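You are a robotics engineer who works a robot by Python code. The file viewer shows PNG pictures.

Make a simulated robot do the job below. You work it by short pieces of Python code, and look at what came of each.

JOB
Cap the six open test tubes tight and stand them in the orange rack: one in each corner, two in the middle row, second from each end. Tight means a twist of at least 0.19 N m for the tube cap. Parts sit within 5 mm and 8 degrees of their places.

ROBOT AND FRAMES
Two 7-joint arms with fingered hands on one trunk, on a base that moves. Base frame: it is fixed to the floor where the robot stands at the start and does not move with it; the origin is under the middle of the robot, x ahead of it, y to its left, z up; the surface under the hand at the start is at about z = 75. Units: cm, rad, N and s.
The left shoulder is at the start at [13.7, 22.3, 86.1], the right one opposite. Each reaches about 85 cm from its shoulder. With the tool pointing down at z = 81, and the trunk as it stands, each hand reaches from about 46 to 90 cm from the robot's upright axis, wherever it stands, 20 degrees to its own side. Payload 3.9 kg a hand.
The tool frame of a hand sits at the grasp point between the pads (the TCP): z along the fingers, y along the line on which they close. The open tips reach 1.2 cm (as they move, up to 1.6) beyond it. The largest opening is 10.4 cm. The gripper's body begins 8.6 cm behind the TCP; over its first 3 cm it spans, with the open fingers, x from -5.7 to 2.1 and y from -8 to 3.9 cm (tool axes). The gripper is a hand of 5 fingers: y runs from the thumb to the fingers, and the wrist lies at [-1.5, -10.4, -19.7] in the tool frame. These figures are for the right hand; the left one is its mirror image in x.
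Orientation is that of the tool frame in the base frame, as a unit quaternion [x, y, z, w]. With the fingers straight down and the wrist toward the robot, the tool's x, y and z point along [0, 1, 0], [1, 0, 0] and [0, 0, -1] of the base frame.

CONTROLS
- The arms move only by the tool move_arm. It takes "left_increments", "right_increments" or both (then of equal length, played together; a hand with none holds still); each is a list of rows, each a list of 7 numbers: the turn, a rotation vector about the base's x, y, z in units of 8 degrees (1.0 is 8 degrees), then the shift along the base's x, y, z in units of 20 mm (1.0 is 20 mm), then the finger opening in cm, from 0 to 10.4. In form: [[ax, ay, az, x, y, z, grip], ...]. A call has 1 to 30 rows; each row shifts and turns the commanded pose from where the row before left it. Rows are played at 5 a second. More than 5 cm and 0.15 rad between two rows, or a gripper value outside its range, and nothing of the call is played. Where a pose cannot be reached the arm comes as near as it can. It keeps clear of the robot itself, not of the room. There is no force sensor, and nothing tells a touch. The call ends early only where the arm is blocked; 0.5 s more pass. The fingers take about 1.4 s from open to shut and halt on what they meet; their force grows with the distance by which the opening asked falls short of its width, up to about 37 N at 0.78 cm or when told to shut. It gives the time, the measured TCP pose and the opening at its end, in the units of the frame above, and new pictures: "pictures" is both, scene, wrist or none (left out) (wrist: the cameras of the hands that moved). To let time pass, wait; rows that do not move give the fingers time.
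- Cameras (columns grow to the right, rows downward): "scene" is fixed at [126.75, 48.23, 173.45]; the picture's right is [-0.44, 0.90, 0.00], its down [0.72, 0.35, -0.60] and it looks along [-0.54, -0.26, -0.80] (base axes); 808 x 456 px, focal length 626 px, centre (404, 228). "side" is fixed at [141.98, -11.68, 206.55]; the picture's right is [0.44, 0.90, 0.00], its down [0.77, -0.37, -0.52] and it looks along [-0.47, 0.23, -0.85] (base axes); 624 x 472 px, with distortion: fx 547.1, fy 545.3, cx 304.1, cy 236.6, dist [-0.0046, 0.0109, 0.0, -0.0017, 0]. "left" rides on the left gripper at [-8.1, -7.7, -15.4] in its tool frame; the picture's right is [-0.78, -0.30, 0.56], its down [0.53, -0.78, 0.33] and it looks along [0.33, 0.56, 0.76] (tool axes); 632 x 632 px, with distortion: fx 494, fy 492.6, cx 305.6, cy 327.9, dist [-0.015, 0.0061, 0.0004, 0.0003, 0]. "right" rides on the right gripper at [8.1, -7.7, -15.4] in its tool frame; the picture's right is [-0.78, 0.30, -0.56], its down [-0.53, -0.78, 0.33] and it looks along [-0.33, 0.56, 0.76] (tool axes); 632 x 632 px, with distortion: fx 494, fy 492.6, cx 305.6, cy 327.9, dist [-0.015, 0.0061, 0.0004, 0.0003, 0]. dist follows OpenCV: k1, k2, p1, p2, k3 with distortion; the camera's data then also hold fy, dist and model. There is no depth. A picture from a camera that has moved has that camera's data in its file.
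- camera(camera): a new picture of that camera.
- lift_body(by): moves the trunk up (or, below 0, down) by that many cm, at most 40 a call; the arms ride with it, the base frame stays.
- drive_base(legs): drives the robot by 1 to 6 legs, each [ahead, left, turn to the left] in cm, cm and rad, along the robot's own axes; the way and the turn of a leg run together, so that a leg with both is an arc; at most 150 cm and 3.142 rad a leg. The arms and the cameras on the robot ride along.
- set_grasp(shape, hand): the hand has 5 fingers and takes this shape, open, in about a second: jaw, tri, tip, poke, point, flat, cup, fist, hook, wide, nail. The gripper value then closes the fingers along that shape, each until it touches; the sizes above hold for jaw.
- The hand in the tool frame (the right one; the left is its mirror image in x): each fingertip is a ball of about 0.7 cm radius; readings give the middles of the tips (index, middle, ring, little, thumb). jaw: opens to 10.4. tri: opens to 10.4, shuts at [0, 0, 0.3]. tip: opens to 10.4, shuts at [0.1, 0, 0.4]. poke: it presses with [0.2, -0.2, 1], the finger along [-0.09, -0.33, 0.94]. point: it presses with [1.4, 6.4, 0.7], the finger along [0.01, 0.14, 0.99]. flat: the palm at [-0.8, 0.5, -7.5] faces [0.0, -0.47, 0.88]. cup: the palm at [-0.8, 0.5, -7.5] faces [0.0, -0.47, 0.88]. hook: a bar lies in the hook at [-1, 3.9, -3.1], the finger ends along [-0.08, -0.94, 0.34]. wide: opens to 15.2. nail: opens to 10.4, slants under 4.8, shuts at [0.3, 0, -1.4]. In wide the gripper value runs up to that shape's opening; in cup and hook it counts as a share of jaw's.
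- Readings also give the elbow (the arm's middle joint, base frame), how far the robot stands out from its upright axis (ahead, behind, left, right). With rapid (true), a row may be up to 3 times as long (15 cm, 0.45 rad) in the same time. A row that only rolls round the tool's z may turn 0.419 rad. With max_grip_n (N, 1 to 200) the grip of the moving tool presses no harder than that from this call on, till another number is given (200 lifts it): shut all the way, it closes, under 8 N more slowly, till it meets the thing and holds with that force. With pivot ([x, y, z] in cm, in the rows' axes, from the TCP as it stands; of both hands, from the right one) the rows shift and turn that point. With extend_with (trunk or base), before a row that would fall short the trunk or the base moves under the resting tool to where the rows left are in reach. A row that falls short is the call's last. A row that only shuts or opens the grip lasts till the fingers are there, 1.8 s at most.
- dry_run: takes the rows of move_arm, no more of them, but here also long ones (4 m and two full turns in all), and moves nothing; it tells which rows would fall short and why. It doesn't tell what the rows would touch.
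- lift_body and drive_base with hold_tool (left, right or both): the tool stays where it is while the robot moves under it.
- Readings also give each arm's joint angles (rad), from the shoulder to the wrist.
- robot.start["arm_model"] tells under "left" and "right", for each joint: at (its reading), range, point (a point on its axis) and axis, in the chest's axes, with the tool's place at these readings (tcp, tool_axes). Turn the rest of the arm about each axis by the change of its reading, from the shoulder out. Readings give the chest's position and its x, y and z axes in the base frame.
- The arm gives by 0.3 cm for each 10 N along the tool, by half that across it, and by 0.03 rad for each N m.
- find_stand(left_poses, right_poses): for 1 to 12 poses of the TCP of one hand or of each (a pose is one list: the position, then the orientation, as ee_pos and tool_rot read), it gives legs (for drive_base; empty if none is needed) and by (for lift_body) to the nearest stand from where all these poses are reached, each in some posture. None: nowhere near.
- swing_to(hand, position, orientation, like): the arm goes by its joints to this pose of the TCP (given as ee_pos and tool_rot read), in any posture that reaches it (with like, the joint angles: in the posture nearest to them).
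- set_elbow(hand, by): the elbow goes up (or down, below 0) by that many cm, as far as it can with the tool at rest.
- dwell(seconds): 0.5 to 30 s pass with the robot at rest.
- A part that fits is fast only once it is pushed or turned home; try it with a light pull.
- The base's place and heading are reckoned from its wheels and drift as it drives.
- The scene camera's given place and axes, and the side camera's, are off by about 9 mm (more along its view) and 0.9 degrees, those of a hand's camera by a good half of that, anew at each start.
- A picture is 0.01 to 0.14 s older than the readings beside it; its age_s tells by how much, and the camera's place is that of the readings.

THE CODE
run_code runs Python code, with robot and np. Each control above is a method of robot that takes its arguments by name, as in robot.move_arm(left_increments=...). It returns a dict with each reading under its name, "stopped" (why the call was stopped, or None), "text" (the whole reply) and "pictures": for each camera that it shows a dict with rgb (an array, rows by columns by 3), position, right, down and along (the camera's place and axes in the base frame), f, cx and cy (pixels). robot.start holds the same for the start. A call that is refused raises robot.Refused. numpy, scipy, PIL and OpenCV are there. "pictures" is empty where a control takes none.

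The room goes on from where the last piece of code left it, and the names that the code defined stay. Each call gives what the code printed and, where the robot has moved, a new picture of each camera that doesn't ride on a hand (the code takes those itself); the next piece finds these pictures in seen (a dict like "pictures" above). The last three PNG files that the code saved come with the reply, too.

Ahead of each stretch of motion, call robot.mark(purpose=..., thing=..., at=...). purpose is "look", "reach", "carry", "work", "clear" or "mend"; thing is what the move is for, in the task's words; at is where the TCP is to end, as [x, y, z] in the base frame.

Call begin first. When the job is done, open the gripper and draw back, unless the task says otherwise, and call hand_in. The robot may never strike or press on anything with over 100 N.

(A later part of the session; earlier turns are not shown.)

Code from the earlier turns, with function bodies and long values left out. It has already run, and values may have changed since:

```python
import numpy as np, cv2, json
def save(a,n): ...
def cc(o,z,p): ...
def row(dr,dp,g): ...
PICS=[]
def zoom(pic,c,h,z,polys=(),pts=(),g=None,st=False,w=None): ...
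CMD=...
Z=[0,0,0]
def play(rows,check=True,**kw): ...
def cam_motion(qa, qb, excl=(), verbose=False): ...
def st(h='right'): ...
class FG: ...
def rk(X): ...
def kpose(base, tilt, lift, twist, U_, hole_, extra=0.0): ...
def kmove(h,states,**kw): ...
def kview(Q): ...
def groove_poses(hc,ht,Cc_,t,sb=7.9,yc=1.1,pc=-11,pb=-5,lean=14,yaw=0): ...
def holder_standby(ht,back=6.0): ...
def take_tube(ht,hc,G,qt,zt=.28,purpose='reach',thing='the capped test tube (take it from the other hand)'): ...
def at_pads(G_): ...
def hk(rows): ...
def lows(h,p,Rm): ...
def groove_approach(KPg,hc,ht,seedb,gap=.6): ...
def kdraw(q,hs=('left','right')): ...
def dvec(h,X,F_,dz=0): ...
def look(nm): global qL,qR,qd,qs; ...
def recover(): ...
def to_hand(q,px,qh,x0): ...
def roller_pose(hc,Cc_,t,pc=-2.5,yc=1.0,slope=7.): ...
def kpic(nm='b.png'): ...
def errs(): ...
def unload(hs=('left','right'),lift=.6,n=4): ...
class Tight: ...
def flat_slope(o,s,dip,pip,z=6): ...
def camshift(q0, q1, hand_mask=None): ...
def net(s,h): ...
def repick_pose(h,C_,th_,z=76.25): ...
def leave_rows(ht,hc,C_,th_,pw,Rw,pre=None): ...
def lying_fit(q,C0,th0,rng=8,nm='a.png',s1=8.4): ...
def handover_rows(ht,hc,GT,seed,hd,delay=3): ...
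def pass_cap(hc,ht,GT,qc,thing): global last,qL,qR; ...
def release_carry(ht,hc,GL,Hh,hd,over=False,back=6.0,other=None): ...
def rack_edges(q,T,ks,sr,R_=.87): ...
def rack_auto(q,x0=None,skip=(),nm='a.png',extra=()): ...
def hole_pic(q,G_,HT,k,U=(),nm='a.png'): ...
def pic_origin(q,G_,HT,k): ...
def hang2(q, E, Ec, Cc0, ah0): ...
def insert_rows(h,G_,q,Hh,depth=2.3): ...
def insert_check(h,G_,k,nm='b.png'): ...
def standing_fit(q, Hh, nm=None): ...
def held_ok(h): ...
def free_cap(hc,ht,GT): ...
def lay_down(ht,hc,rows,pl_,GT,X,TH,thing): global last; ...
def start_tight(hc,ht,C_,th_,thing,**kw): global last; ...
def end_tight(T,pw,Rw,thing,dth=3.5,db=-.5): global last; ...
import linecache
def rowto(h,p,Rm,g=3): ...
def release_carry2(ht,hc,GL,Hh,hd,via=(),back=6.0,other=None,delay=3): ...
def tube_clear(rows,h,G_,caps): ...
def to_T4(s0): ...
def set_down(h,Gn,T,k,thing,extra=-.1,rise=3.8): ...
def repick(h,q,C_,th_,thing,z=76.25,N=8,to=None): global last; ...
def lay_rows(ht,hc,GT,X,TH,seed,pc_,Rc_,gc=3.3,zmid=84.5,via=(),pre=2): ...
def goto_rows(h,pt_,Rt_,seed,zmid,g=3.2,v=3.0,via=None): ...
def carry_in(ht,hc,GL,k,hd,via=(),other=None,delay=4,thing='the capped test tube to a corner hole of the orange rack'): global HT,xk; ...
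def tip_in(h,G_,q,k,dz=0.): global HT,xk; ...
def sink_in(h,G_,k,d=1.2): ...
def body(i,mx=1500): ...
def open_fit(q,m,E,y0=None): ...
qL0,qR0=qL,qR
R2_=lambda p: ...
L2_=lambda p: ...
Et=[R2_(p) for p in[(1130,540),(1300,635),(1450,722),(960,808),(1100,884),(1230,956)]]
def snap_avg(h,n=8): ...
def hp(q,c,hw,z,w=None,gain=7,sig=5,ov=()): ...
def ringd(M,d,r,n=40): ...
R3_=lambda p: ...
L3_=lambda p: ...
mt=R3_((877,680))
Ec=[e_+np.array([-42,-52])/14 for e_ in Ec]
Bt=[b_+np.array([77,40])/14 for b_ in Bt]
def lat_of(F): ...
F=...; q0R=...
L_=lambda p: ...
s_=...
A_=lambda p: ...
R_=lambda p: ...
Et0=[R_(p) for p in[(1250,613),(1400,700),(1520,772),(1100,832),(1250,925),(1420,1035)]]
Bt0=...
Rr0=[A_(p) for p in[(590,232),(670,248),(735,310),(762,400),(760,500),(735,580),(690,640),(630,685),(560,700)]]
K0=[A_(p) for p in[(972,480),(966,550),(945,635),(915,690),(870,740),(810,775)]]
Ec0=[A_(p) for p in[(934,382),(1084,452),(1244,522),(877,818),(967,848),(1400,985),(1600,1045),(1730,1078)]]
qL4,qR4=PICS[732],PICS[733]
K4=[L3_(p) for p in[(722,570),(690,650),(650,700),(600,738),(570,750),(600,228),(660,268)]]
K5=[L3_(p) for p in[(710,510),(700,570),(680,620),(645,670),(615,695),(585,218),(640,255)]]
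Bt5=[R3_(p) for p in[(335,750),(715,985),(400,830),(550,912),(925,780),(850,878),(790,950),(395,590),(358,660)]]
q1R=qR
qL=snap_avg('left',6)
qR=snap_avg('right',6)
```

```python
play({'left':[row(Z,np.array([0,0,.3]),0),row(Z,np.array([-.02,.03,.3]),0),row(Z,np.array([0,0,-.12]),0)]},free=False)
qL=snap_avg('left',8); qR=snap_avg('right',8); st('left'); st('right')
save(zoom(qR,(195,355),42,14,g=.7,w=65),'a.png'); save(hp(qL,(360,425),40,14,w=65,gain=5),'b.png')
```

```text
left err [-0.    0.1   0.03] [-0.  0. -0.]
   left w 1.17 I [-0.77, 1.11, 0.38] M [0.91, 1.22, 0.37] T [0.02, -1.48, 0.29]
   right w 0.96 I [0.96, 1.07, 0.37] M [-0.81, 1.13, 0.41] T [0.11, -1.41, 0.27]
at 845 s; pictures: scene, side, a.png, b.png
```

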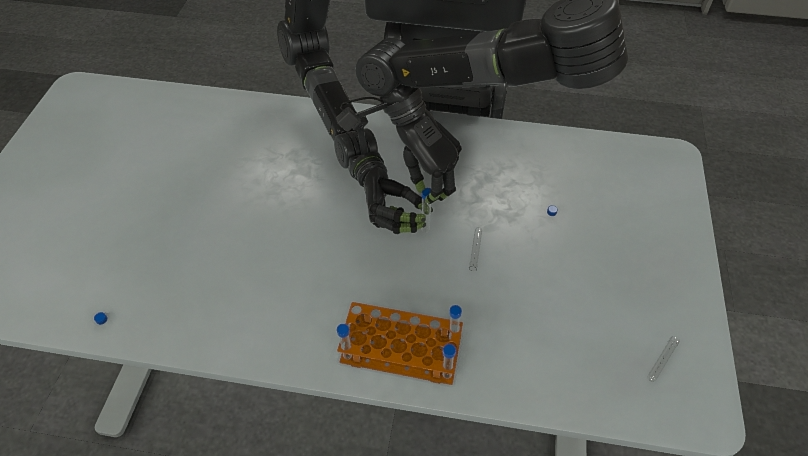

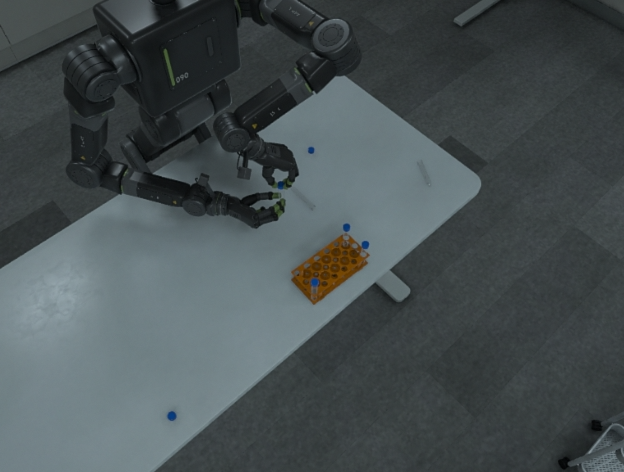

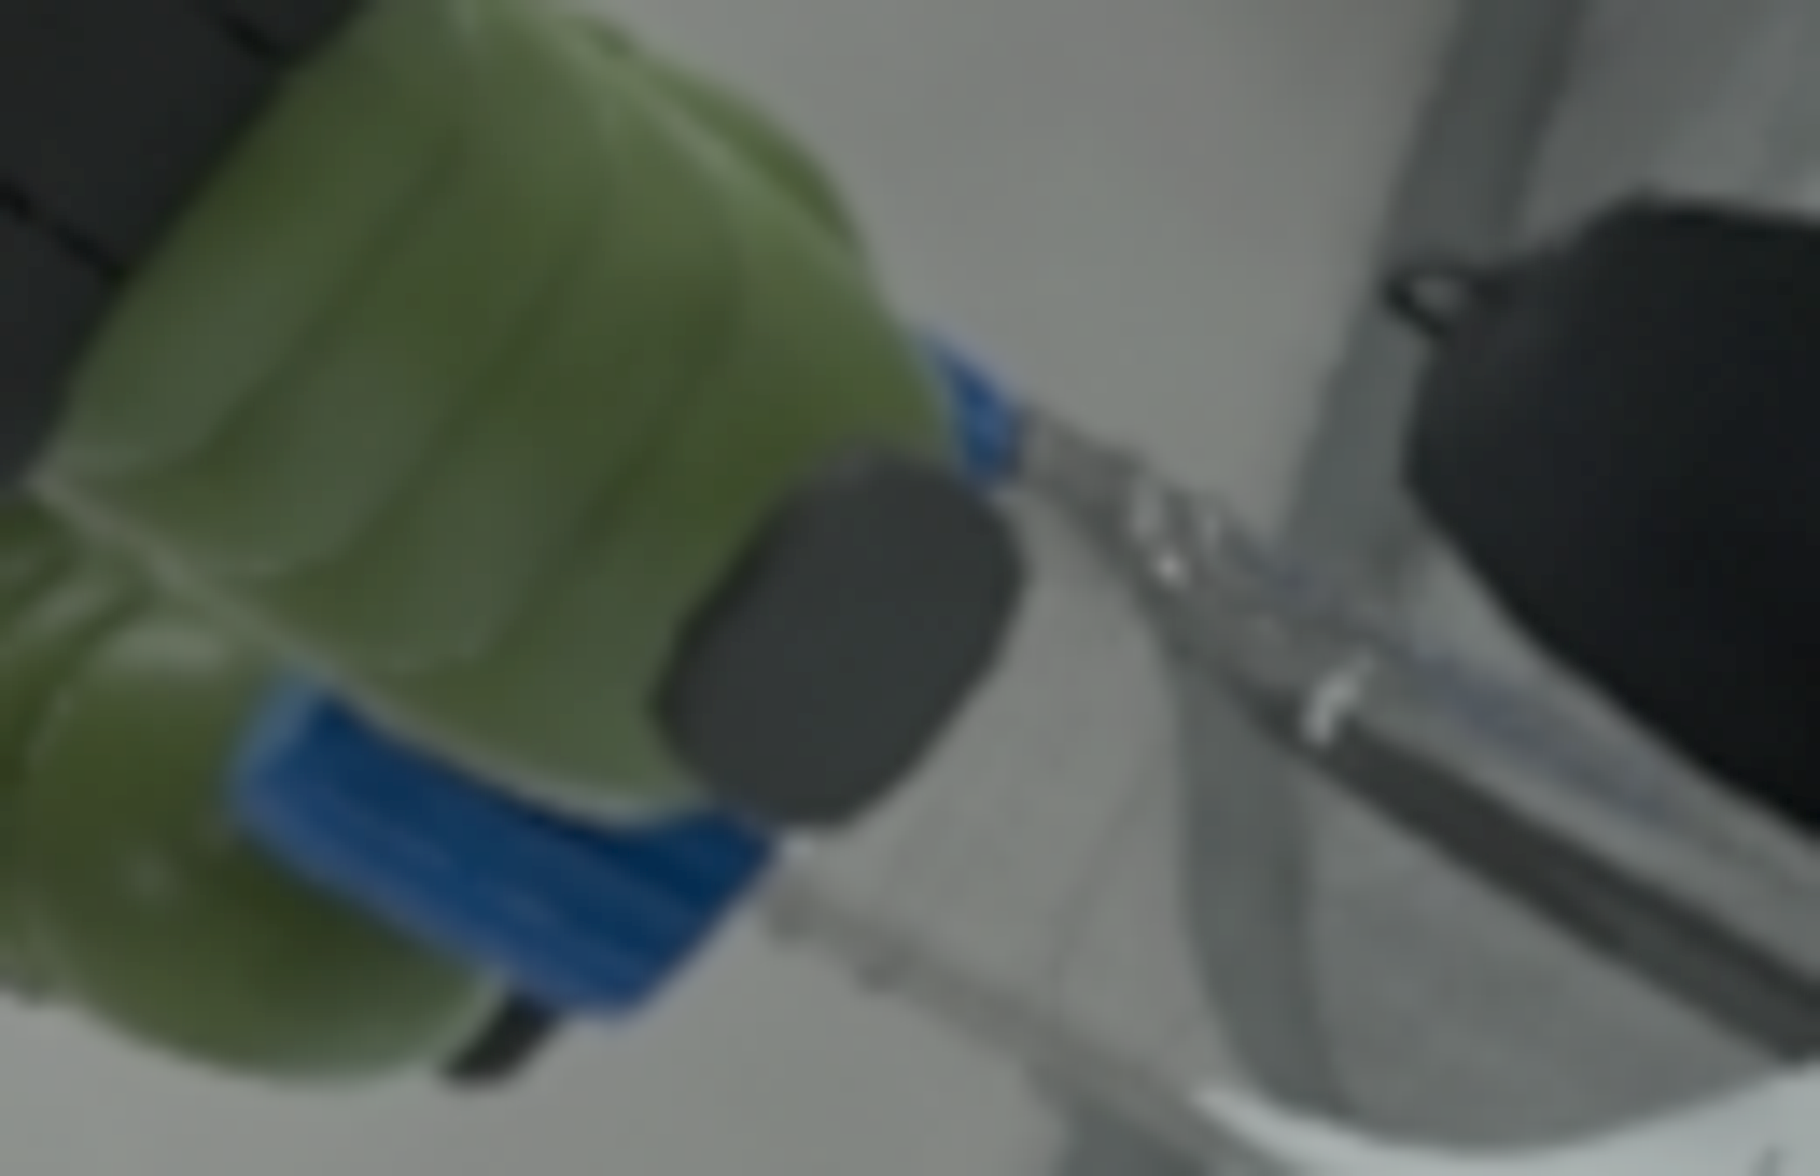

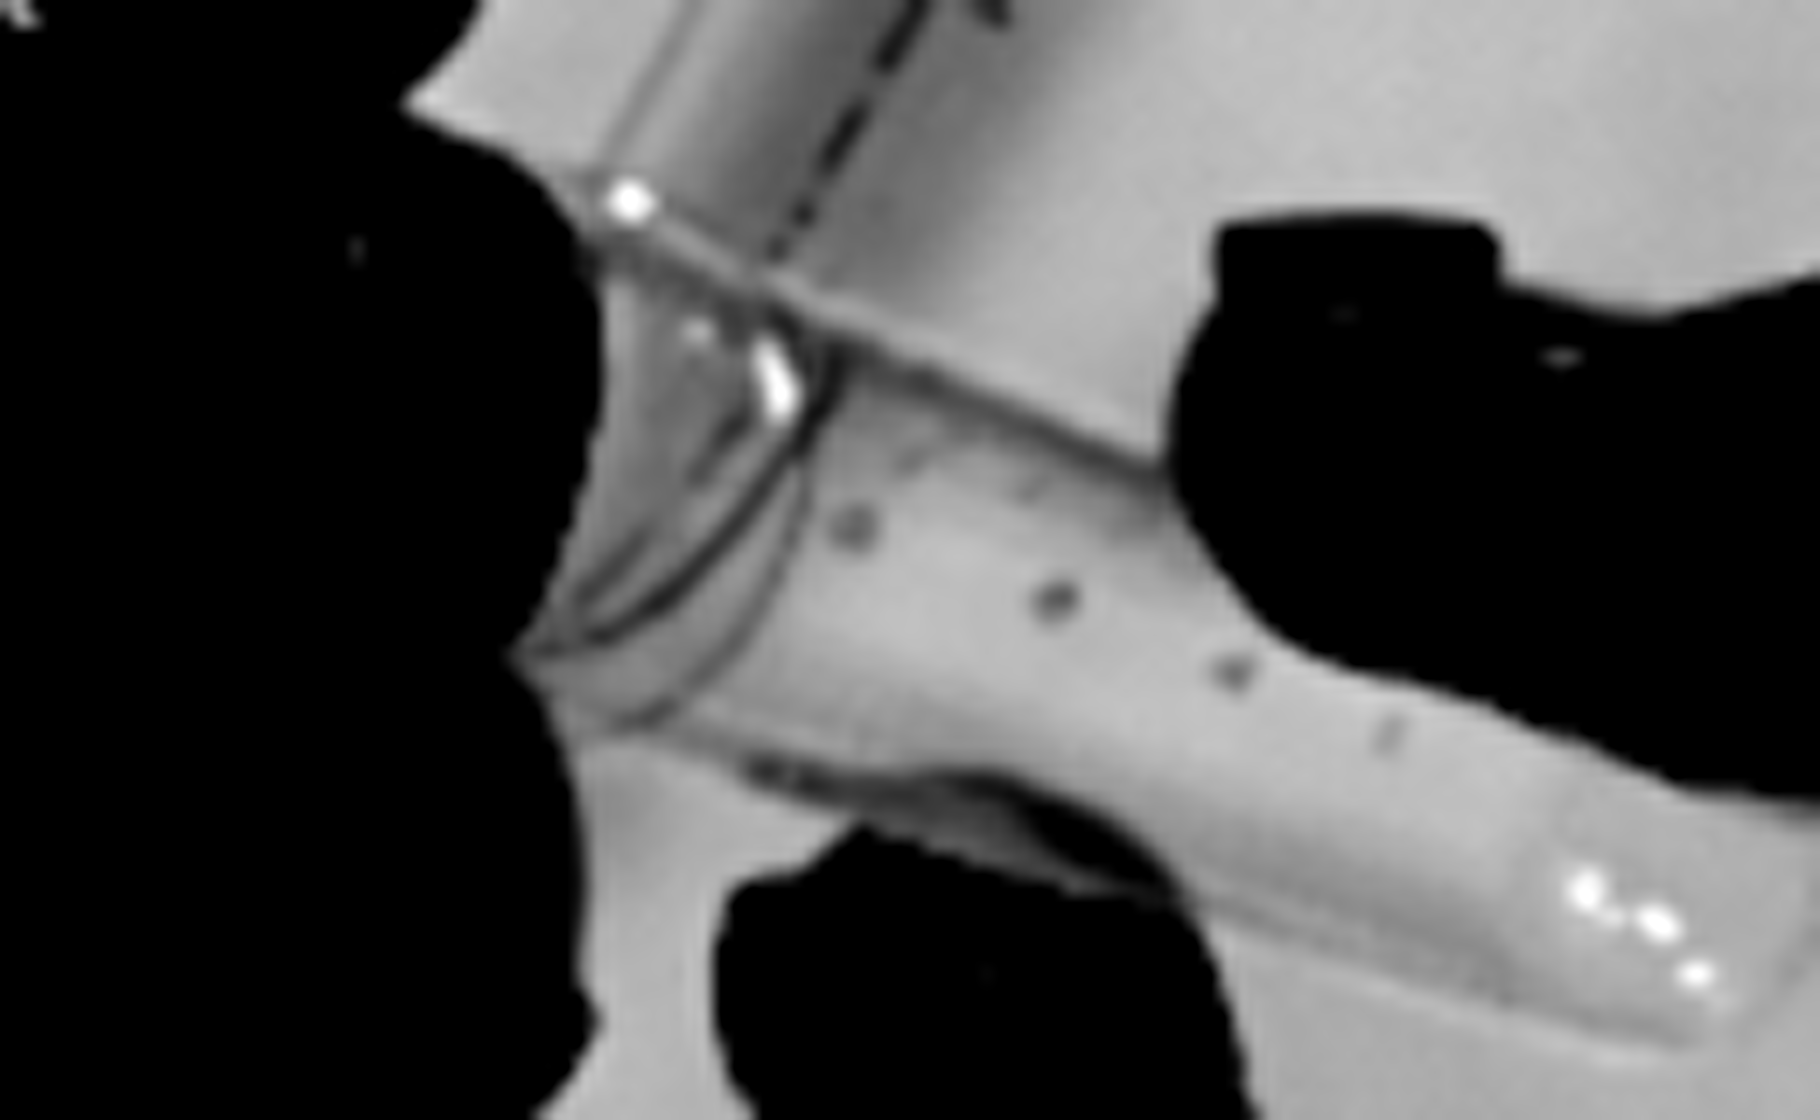

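```python
mt=R3_((879,650)); Et6=[e_+np.array([3,-12])/14 for e_ in Et]
Bt=[R3_(p) for p in[(230,790),(620,1020),(1012,405),(930,325),(975,362),(330,875),(480,965),(780,850),(700,945),(995,480),(280,685)]]
Kc=[L3_(p) for p in[(808,490),(790,555),(755,630),(710,685),(660,718),(620,728),(680,218),(730,255)]]
Ec=[L3_(p) for p in[(934,372),(1054,420),(1154,462),(767,782),(1247,925),(1497,1005),(1677,1055)]]
F=pair4(qR,qL,mt,Et6,Ec,M0=F['M'],d0=F['d'],dprior=.04,Cc0=F['Cc'],cprior=.1,Bt=Bt,aprior=.08,Mp=(.15,.15,.15),r0=.73,rs=.01,Kc=Kc,ks=(1.09,.81))
```

```text
mouth [63.73 21.85 91.75] d [-0.01  0.    1.  ] | in hand [ 5.13 -0.21  0.72] [ 1.   -0.02  0.02] 
cap [63.54 21.9  92.4 ] a [0.01 0.01 1.  ] [0.02 0.03] | in hand [0.09 0.15 0.76] [-0.    0.02 -1.  ] 
offset [ 0.08 -0.25 -0.02 -0.   -0.   -0.    0.16 -0.05  0.73  1.09  0.81] rel sd [0.02 0.02 0.02] cost 14.3/98
rim gap 0.11 lateral [-0.19  0.05 -0.  ] tilt deg 1.4
at 845 s; pictures: a.png
```

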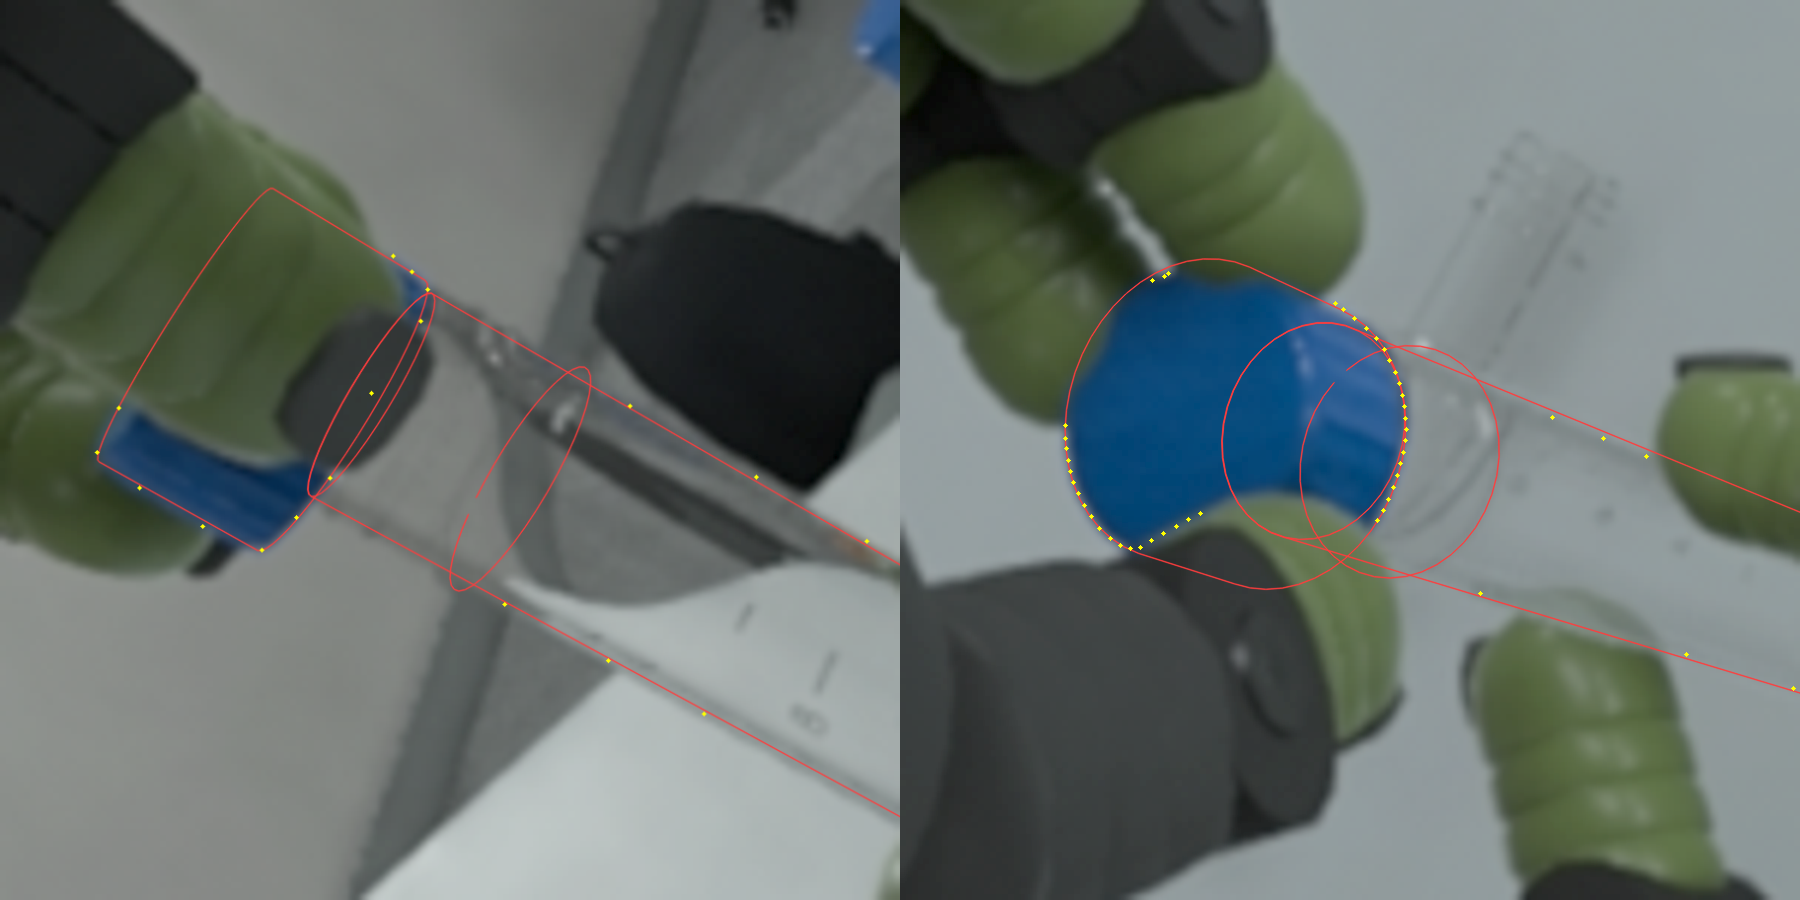

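```python
def tshift(qa,qb,c,hw,chan=None):
    f_=(lambda q:q.get('rgbf',q['rgb']).astype(np.float32).mean(2)) if chan is None else (lambda q:(lambda A:np.clip(A[...,2]-A[...,0]-8,0,30))(q.get('rgbf',q['rgb']).astype(np.float32)))
    A,B=f_(qa),f_(qb); x,y=int(c[0]),int(c[1]); z=8; rs=lambda M:cv2.resize(M,None,fx=z,fy=z,interpolation=cv2.INTER_CUBIC); m=9
    r=cv2.matchTemplate(rs(B[y-hw-m:y+hw+m,x-hw-m:x+hw+m]),rs(A[y-hw:y+hw,x-hw:x+hw]),cv2.TM_CCOEFF_NORMED); _,s,_,l=cv2.minMaxLoc(r); return np.array(l)/z-m,s
class Al: pass
AL=Al(); AL.qL,AL.qR,AL.mt,AL.Et,AL.Ec,AL.Bt,AL.Kc=qL,qR,mt,Et6,Ec,Bt,Kc
def realign(qL,qR,F):
    s1=tshift(AL.qR,qR,AL.Bt[1],7,'b'); s2=tshift(AL.qR,qR,AL.Bt[0],7,'b'); s3=tshift(AL.qR,qR,R3_((900,980)),9); s4=tshift(AL.qL,qL,L3_((1250,250)),9); s5=tshift(AL.qL,qL,L3_((850,830)),9); s6=tshift(AL.qL,qL,L3_((740,660)),6)
    print('cap',s1,s2,'tube',s3,'holder',s4,s5,'collar',s6); sc=(s1[0]+s2[0])/2; sl=s5[0]
    return pair4(qR,qL,AL.mt+s3[0],[e+s3[0]*.6 for e in AL.Et],[e+sl for e in AL.Ec],M0=F['M'],d0=F['d'],dprior=.02,Cc0=F['Cc'],cprior=.1,Bt=[b+sc for b in AL.Bt],aprior=.08,Mp=(.15,.15,.15),r0=.73,rs=.01,Kc=[e+sl for e in AL.Kc],ks=(1.09,.81))
play({'left':[row(Z,np.array([.1,-.01,0]),0),row(Z,np.array([.09,-.01,-.02]),0)]},free=False)
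qL=snap_avg('left',8); qR=snap_avg('right',8); F=realign(qL,qR,F); save(hp(qL,(360,425),40,14,w=65,gain=5),'b.png')
```

```text
left err [-0.13  0.05 -0.02] [-0.  0. -0.]
cap (array([-1.38, -4.  ]), 0.9991476535797119) (array([-0.62, -3.62]), 0.9957281351089478) tube (array([0., 0.]), 0.9942014217376709) holder (array([-0.75,  2.12]), 0.9990093111991882) (array([-0.62,  2.  ]), 0.9973137974739075) collar (array([-0.5 ,  1.75]), 0.9586533904075623)
mouth [63.73 21.83 91.69] d [-0.01  0.    1.  ] | in hand [ 5.13 -0.21  0.72] [ 1.   -0.02  0.02] 
cap [63.64 21.87 92.44] a [0.02 0.01 1.  ] [0.02 0.03] | in hand [0.08 0.13 0.71] [-0.    0.02 -1.  ] 
offset [ 0.11 -0.18  0.04 -0.   -0.   -0.    0.2  -0.14  0.73  1.09  0.81] rel sd [0.02 0.02 0.02] cost 12.4/96
rim gap 0.20 lateral [-0.1   0.03 -0.  ] tilt deg 1.5
at 845 s; pictures: scene, side, a.png, b.png
```

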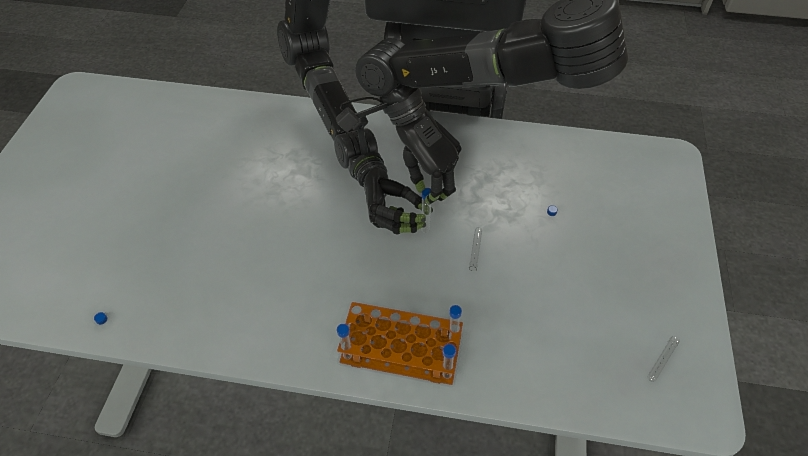

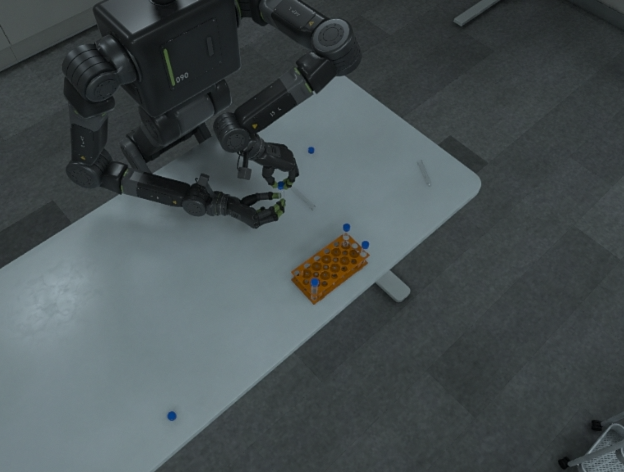

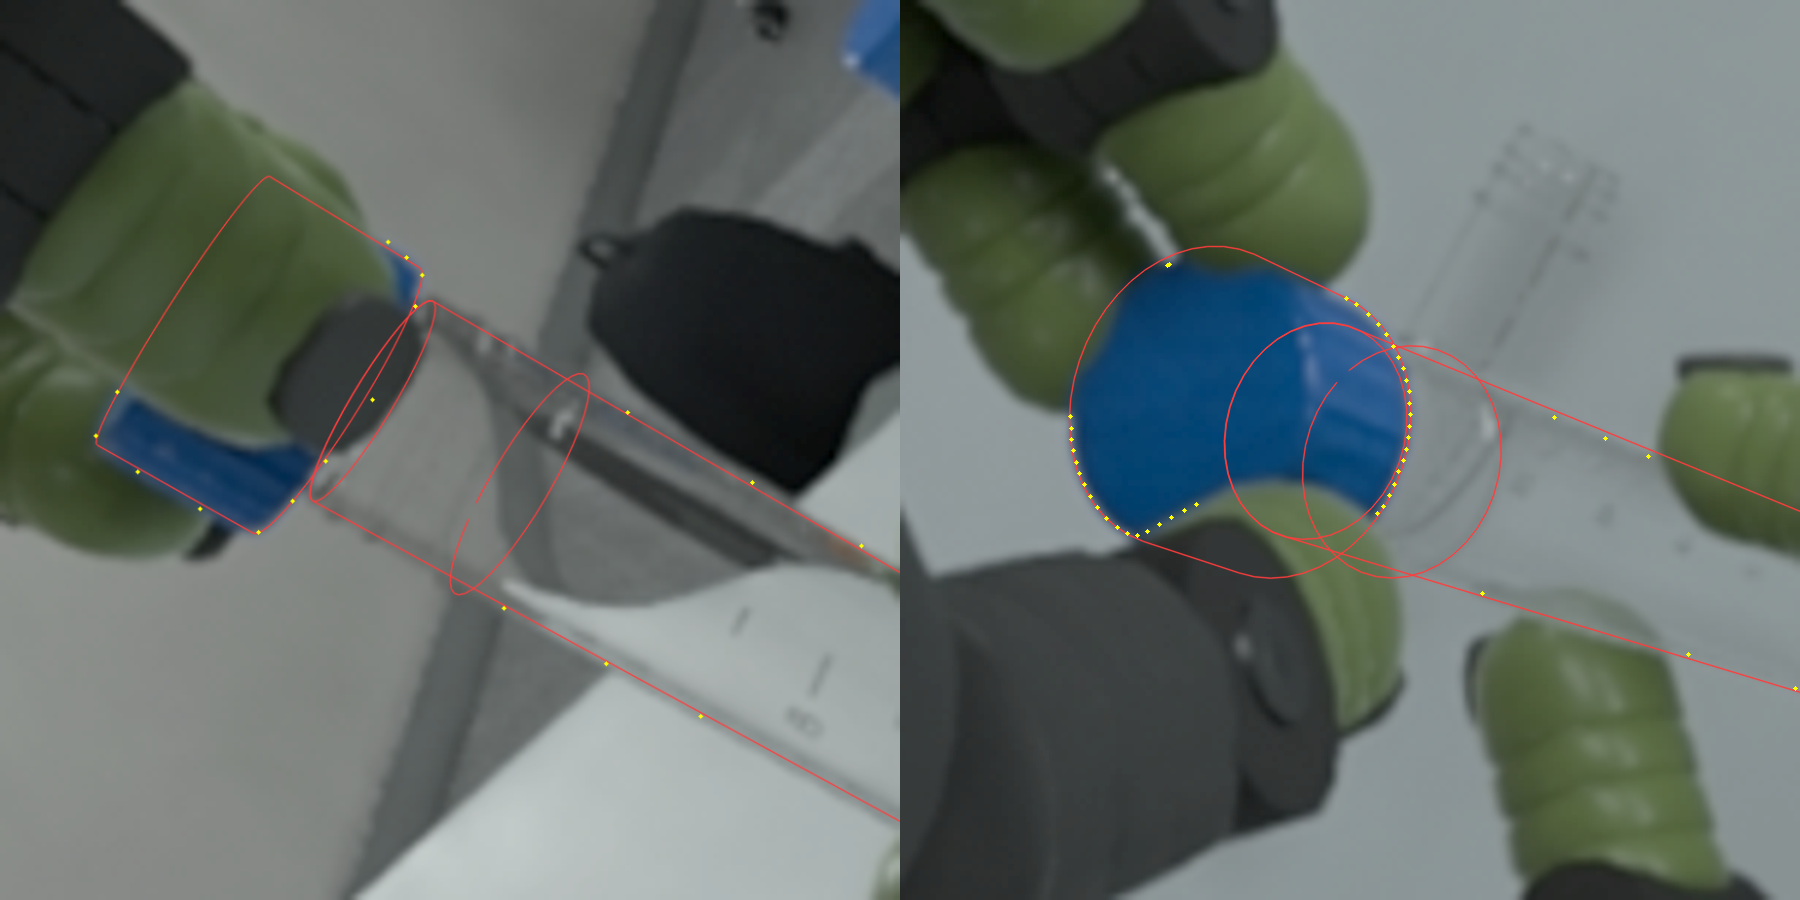

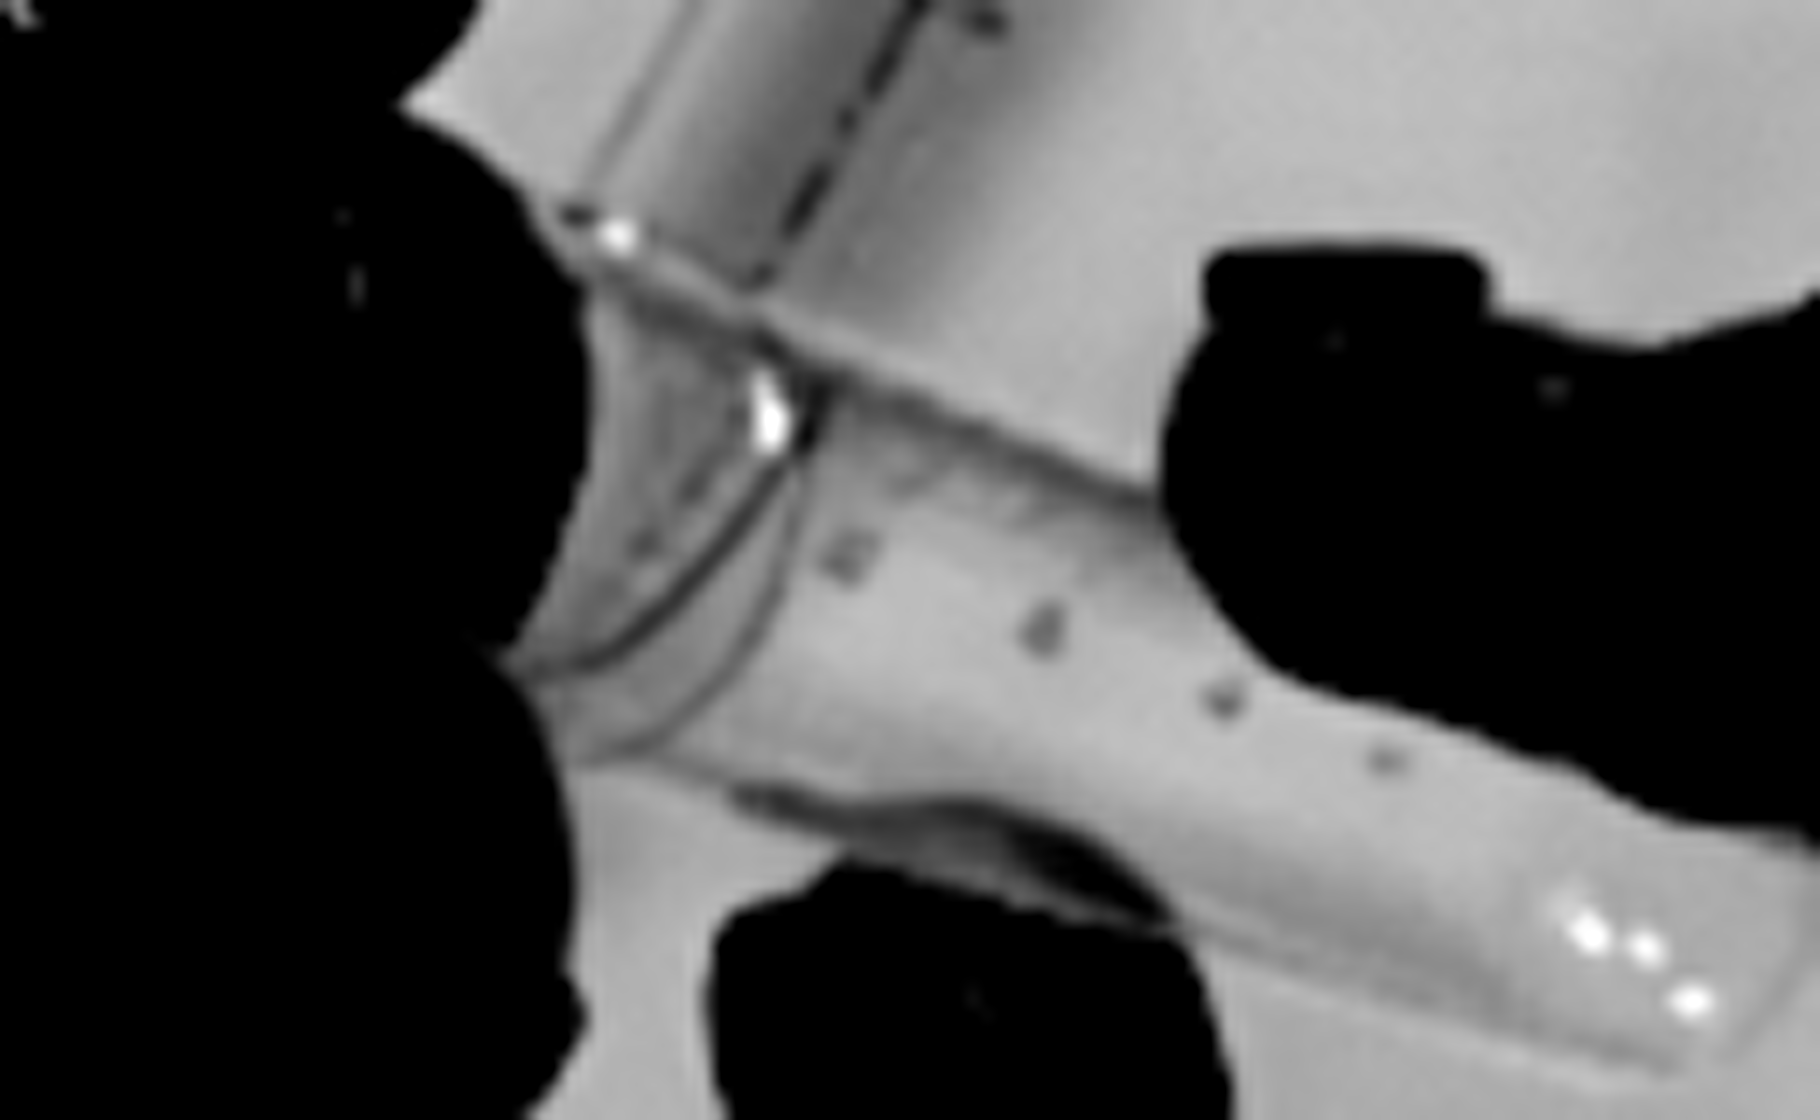

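```python
play({'left':[row(Z,np.array([.05,0,-.07]),0),row(Z,np.array([.04,0,-.08]),0)]},free=False)
qL=snap_avg('left',8); qR=snap_avg('right',8); F=realign(qL,qR,F)
```

```text
left err [-0.08  0.04 -0.  ] [-0.  0. -0.]
cap (array([ 4.25, -5.62]), 0.9988008737564087) (array([ 4.62, -5.75]), 0.9967668652534485) tube (array([ 0.62, -1.75]), 0.9747302532196045) holder (array([-4.12,  2.38]), 0.9977433085441589) (array([-4.12,  2.75]), 0.9949311017990112) collar (array([-4.12,  2.5 ]), 0.8932593464851379)
mouth [63.78 21.8  91.68] d [-0. -0.  1.] | in hand [ 5.15 -0.16  0.68] [ 1.   -0.01  0.02] 
cap [63.79 21.82 92.28] a [0.01 0.01 1.  ] [0.02 0.03] | in hand [0.07 0.12 0.69] [-0.    0.02 -1.  ] 
offset [ 0.12 -0.21  0.02 -0.   -0.   -0.    0.27 -0.19  0.73  1.09  0.81] rel sd [0.02 0.03 0.03] cost 14.1/96
rim gap 0.06 lateral [-0.    0.02  0.  ] tilt deg 1.3
at 846 s; pictures: scene, side, a.png
```

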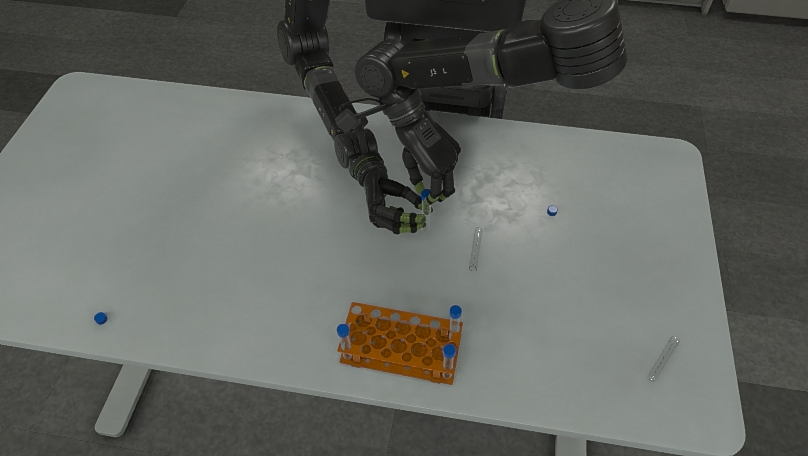

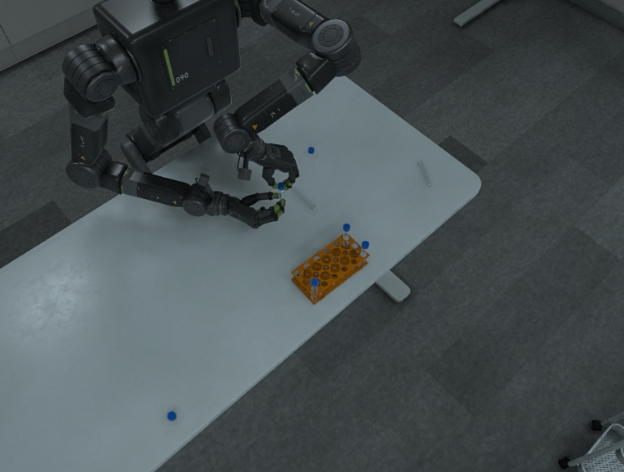

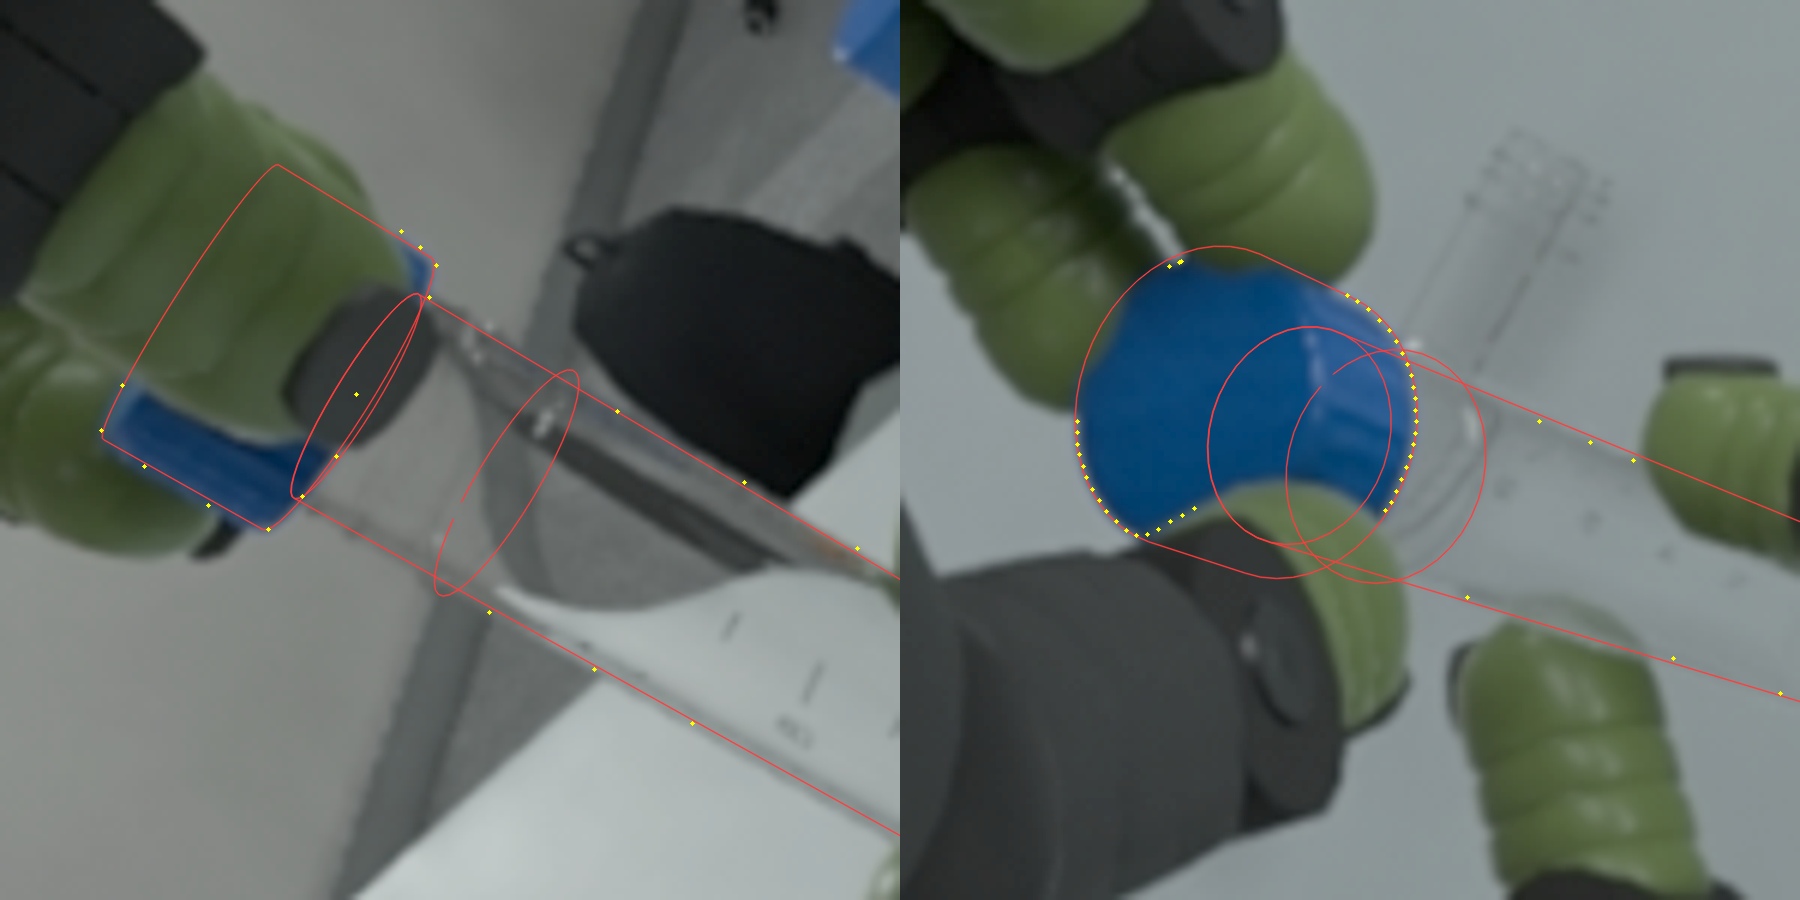

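```python
robot.mark(purpose='carry',thing='fourth cap onto the tube',at=[float(v) for v in CMD['left'][0]-F['d']*.75]); q0R=qR
play({'left':[row(Z,np.array([-.005,.005,-.07]),0)]*4},free=False)
qL=snap_avg('left',6); qR=snap_avg('right',6); print(cam_motion(q0R,qR)); st('left'); st('right'); F5=realign(qL,qR,F); save(zoom(qR,(195,355),42,14,g=.7,w=65),'b.png')
```

```text
left err [-0.05  0.03  0.17] [-0.  0. -0.]
[-1.13  0.44 -0.04 -0.07 -0.15 -0.53]
   left w 1.2 I [-0.77, 1.11, 0.38] M [0.91, 1.22, 0.37] T [-0.05, -1.49, 0.23]
   right w 0.95 I [0.87, 1.1, 0.43] M [-0.81, 1.13, 0.41] T [0.11, -1.41, 0.27]
cap (array([4.  , 7.62]), 1.0) (array([ 5.62, -3.38]), 0.9966795444488525) tube (array([1.62, 0.12]), 0.9273055195808411) holder (array([-4.  ,  2.62]), 0.9974251985549927) (array([-3.88,  3.25]), 0.9912521839141846) collar (array([-4.75,  2.38]), 0.8235902190208435)
mouth [63.68 21.79 91.59] d [-0.01  0.    1.  ] | in hand [ 5.1 -0.2  0.7] [ 1.   -0.02  0.02] 
cap [63.61 22.   92.  ] a [ 0.02 -0.03  1.  ] [0.03 0.05] | in hand [0.14 0.2  0.78] [-0.02 -0.02 -1.  ] 
offset [-0.05 -0.12 -0.01 -0.   -0.    0.    0.46  0.1   0.73  1.09  0.81] rel sd [0.02 0.03 0.04] cost 21.6/96
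rim gap -0.13 lateral [-0.08  0.22 -0.  ] tilt deg 2.7
at 847 s; pictures: scene, side, a.png, b.png
```

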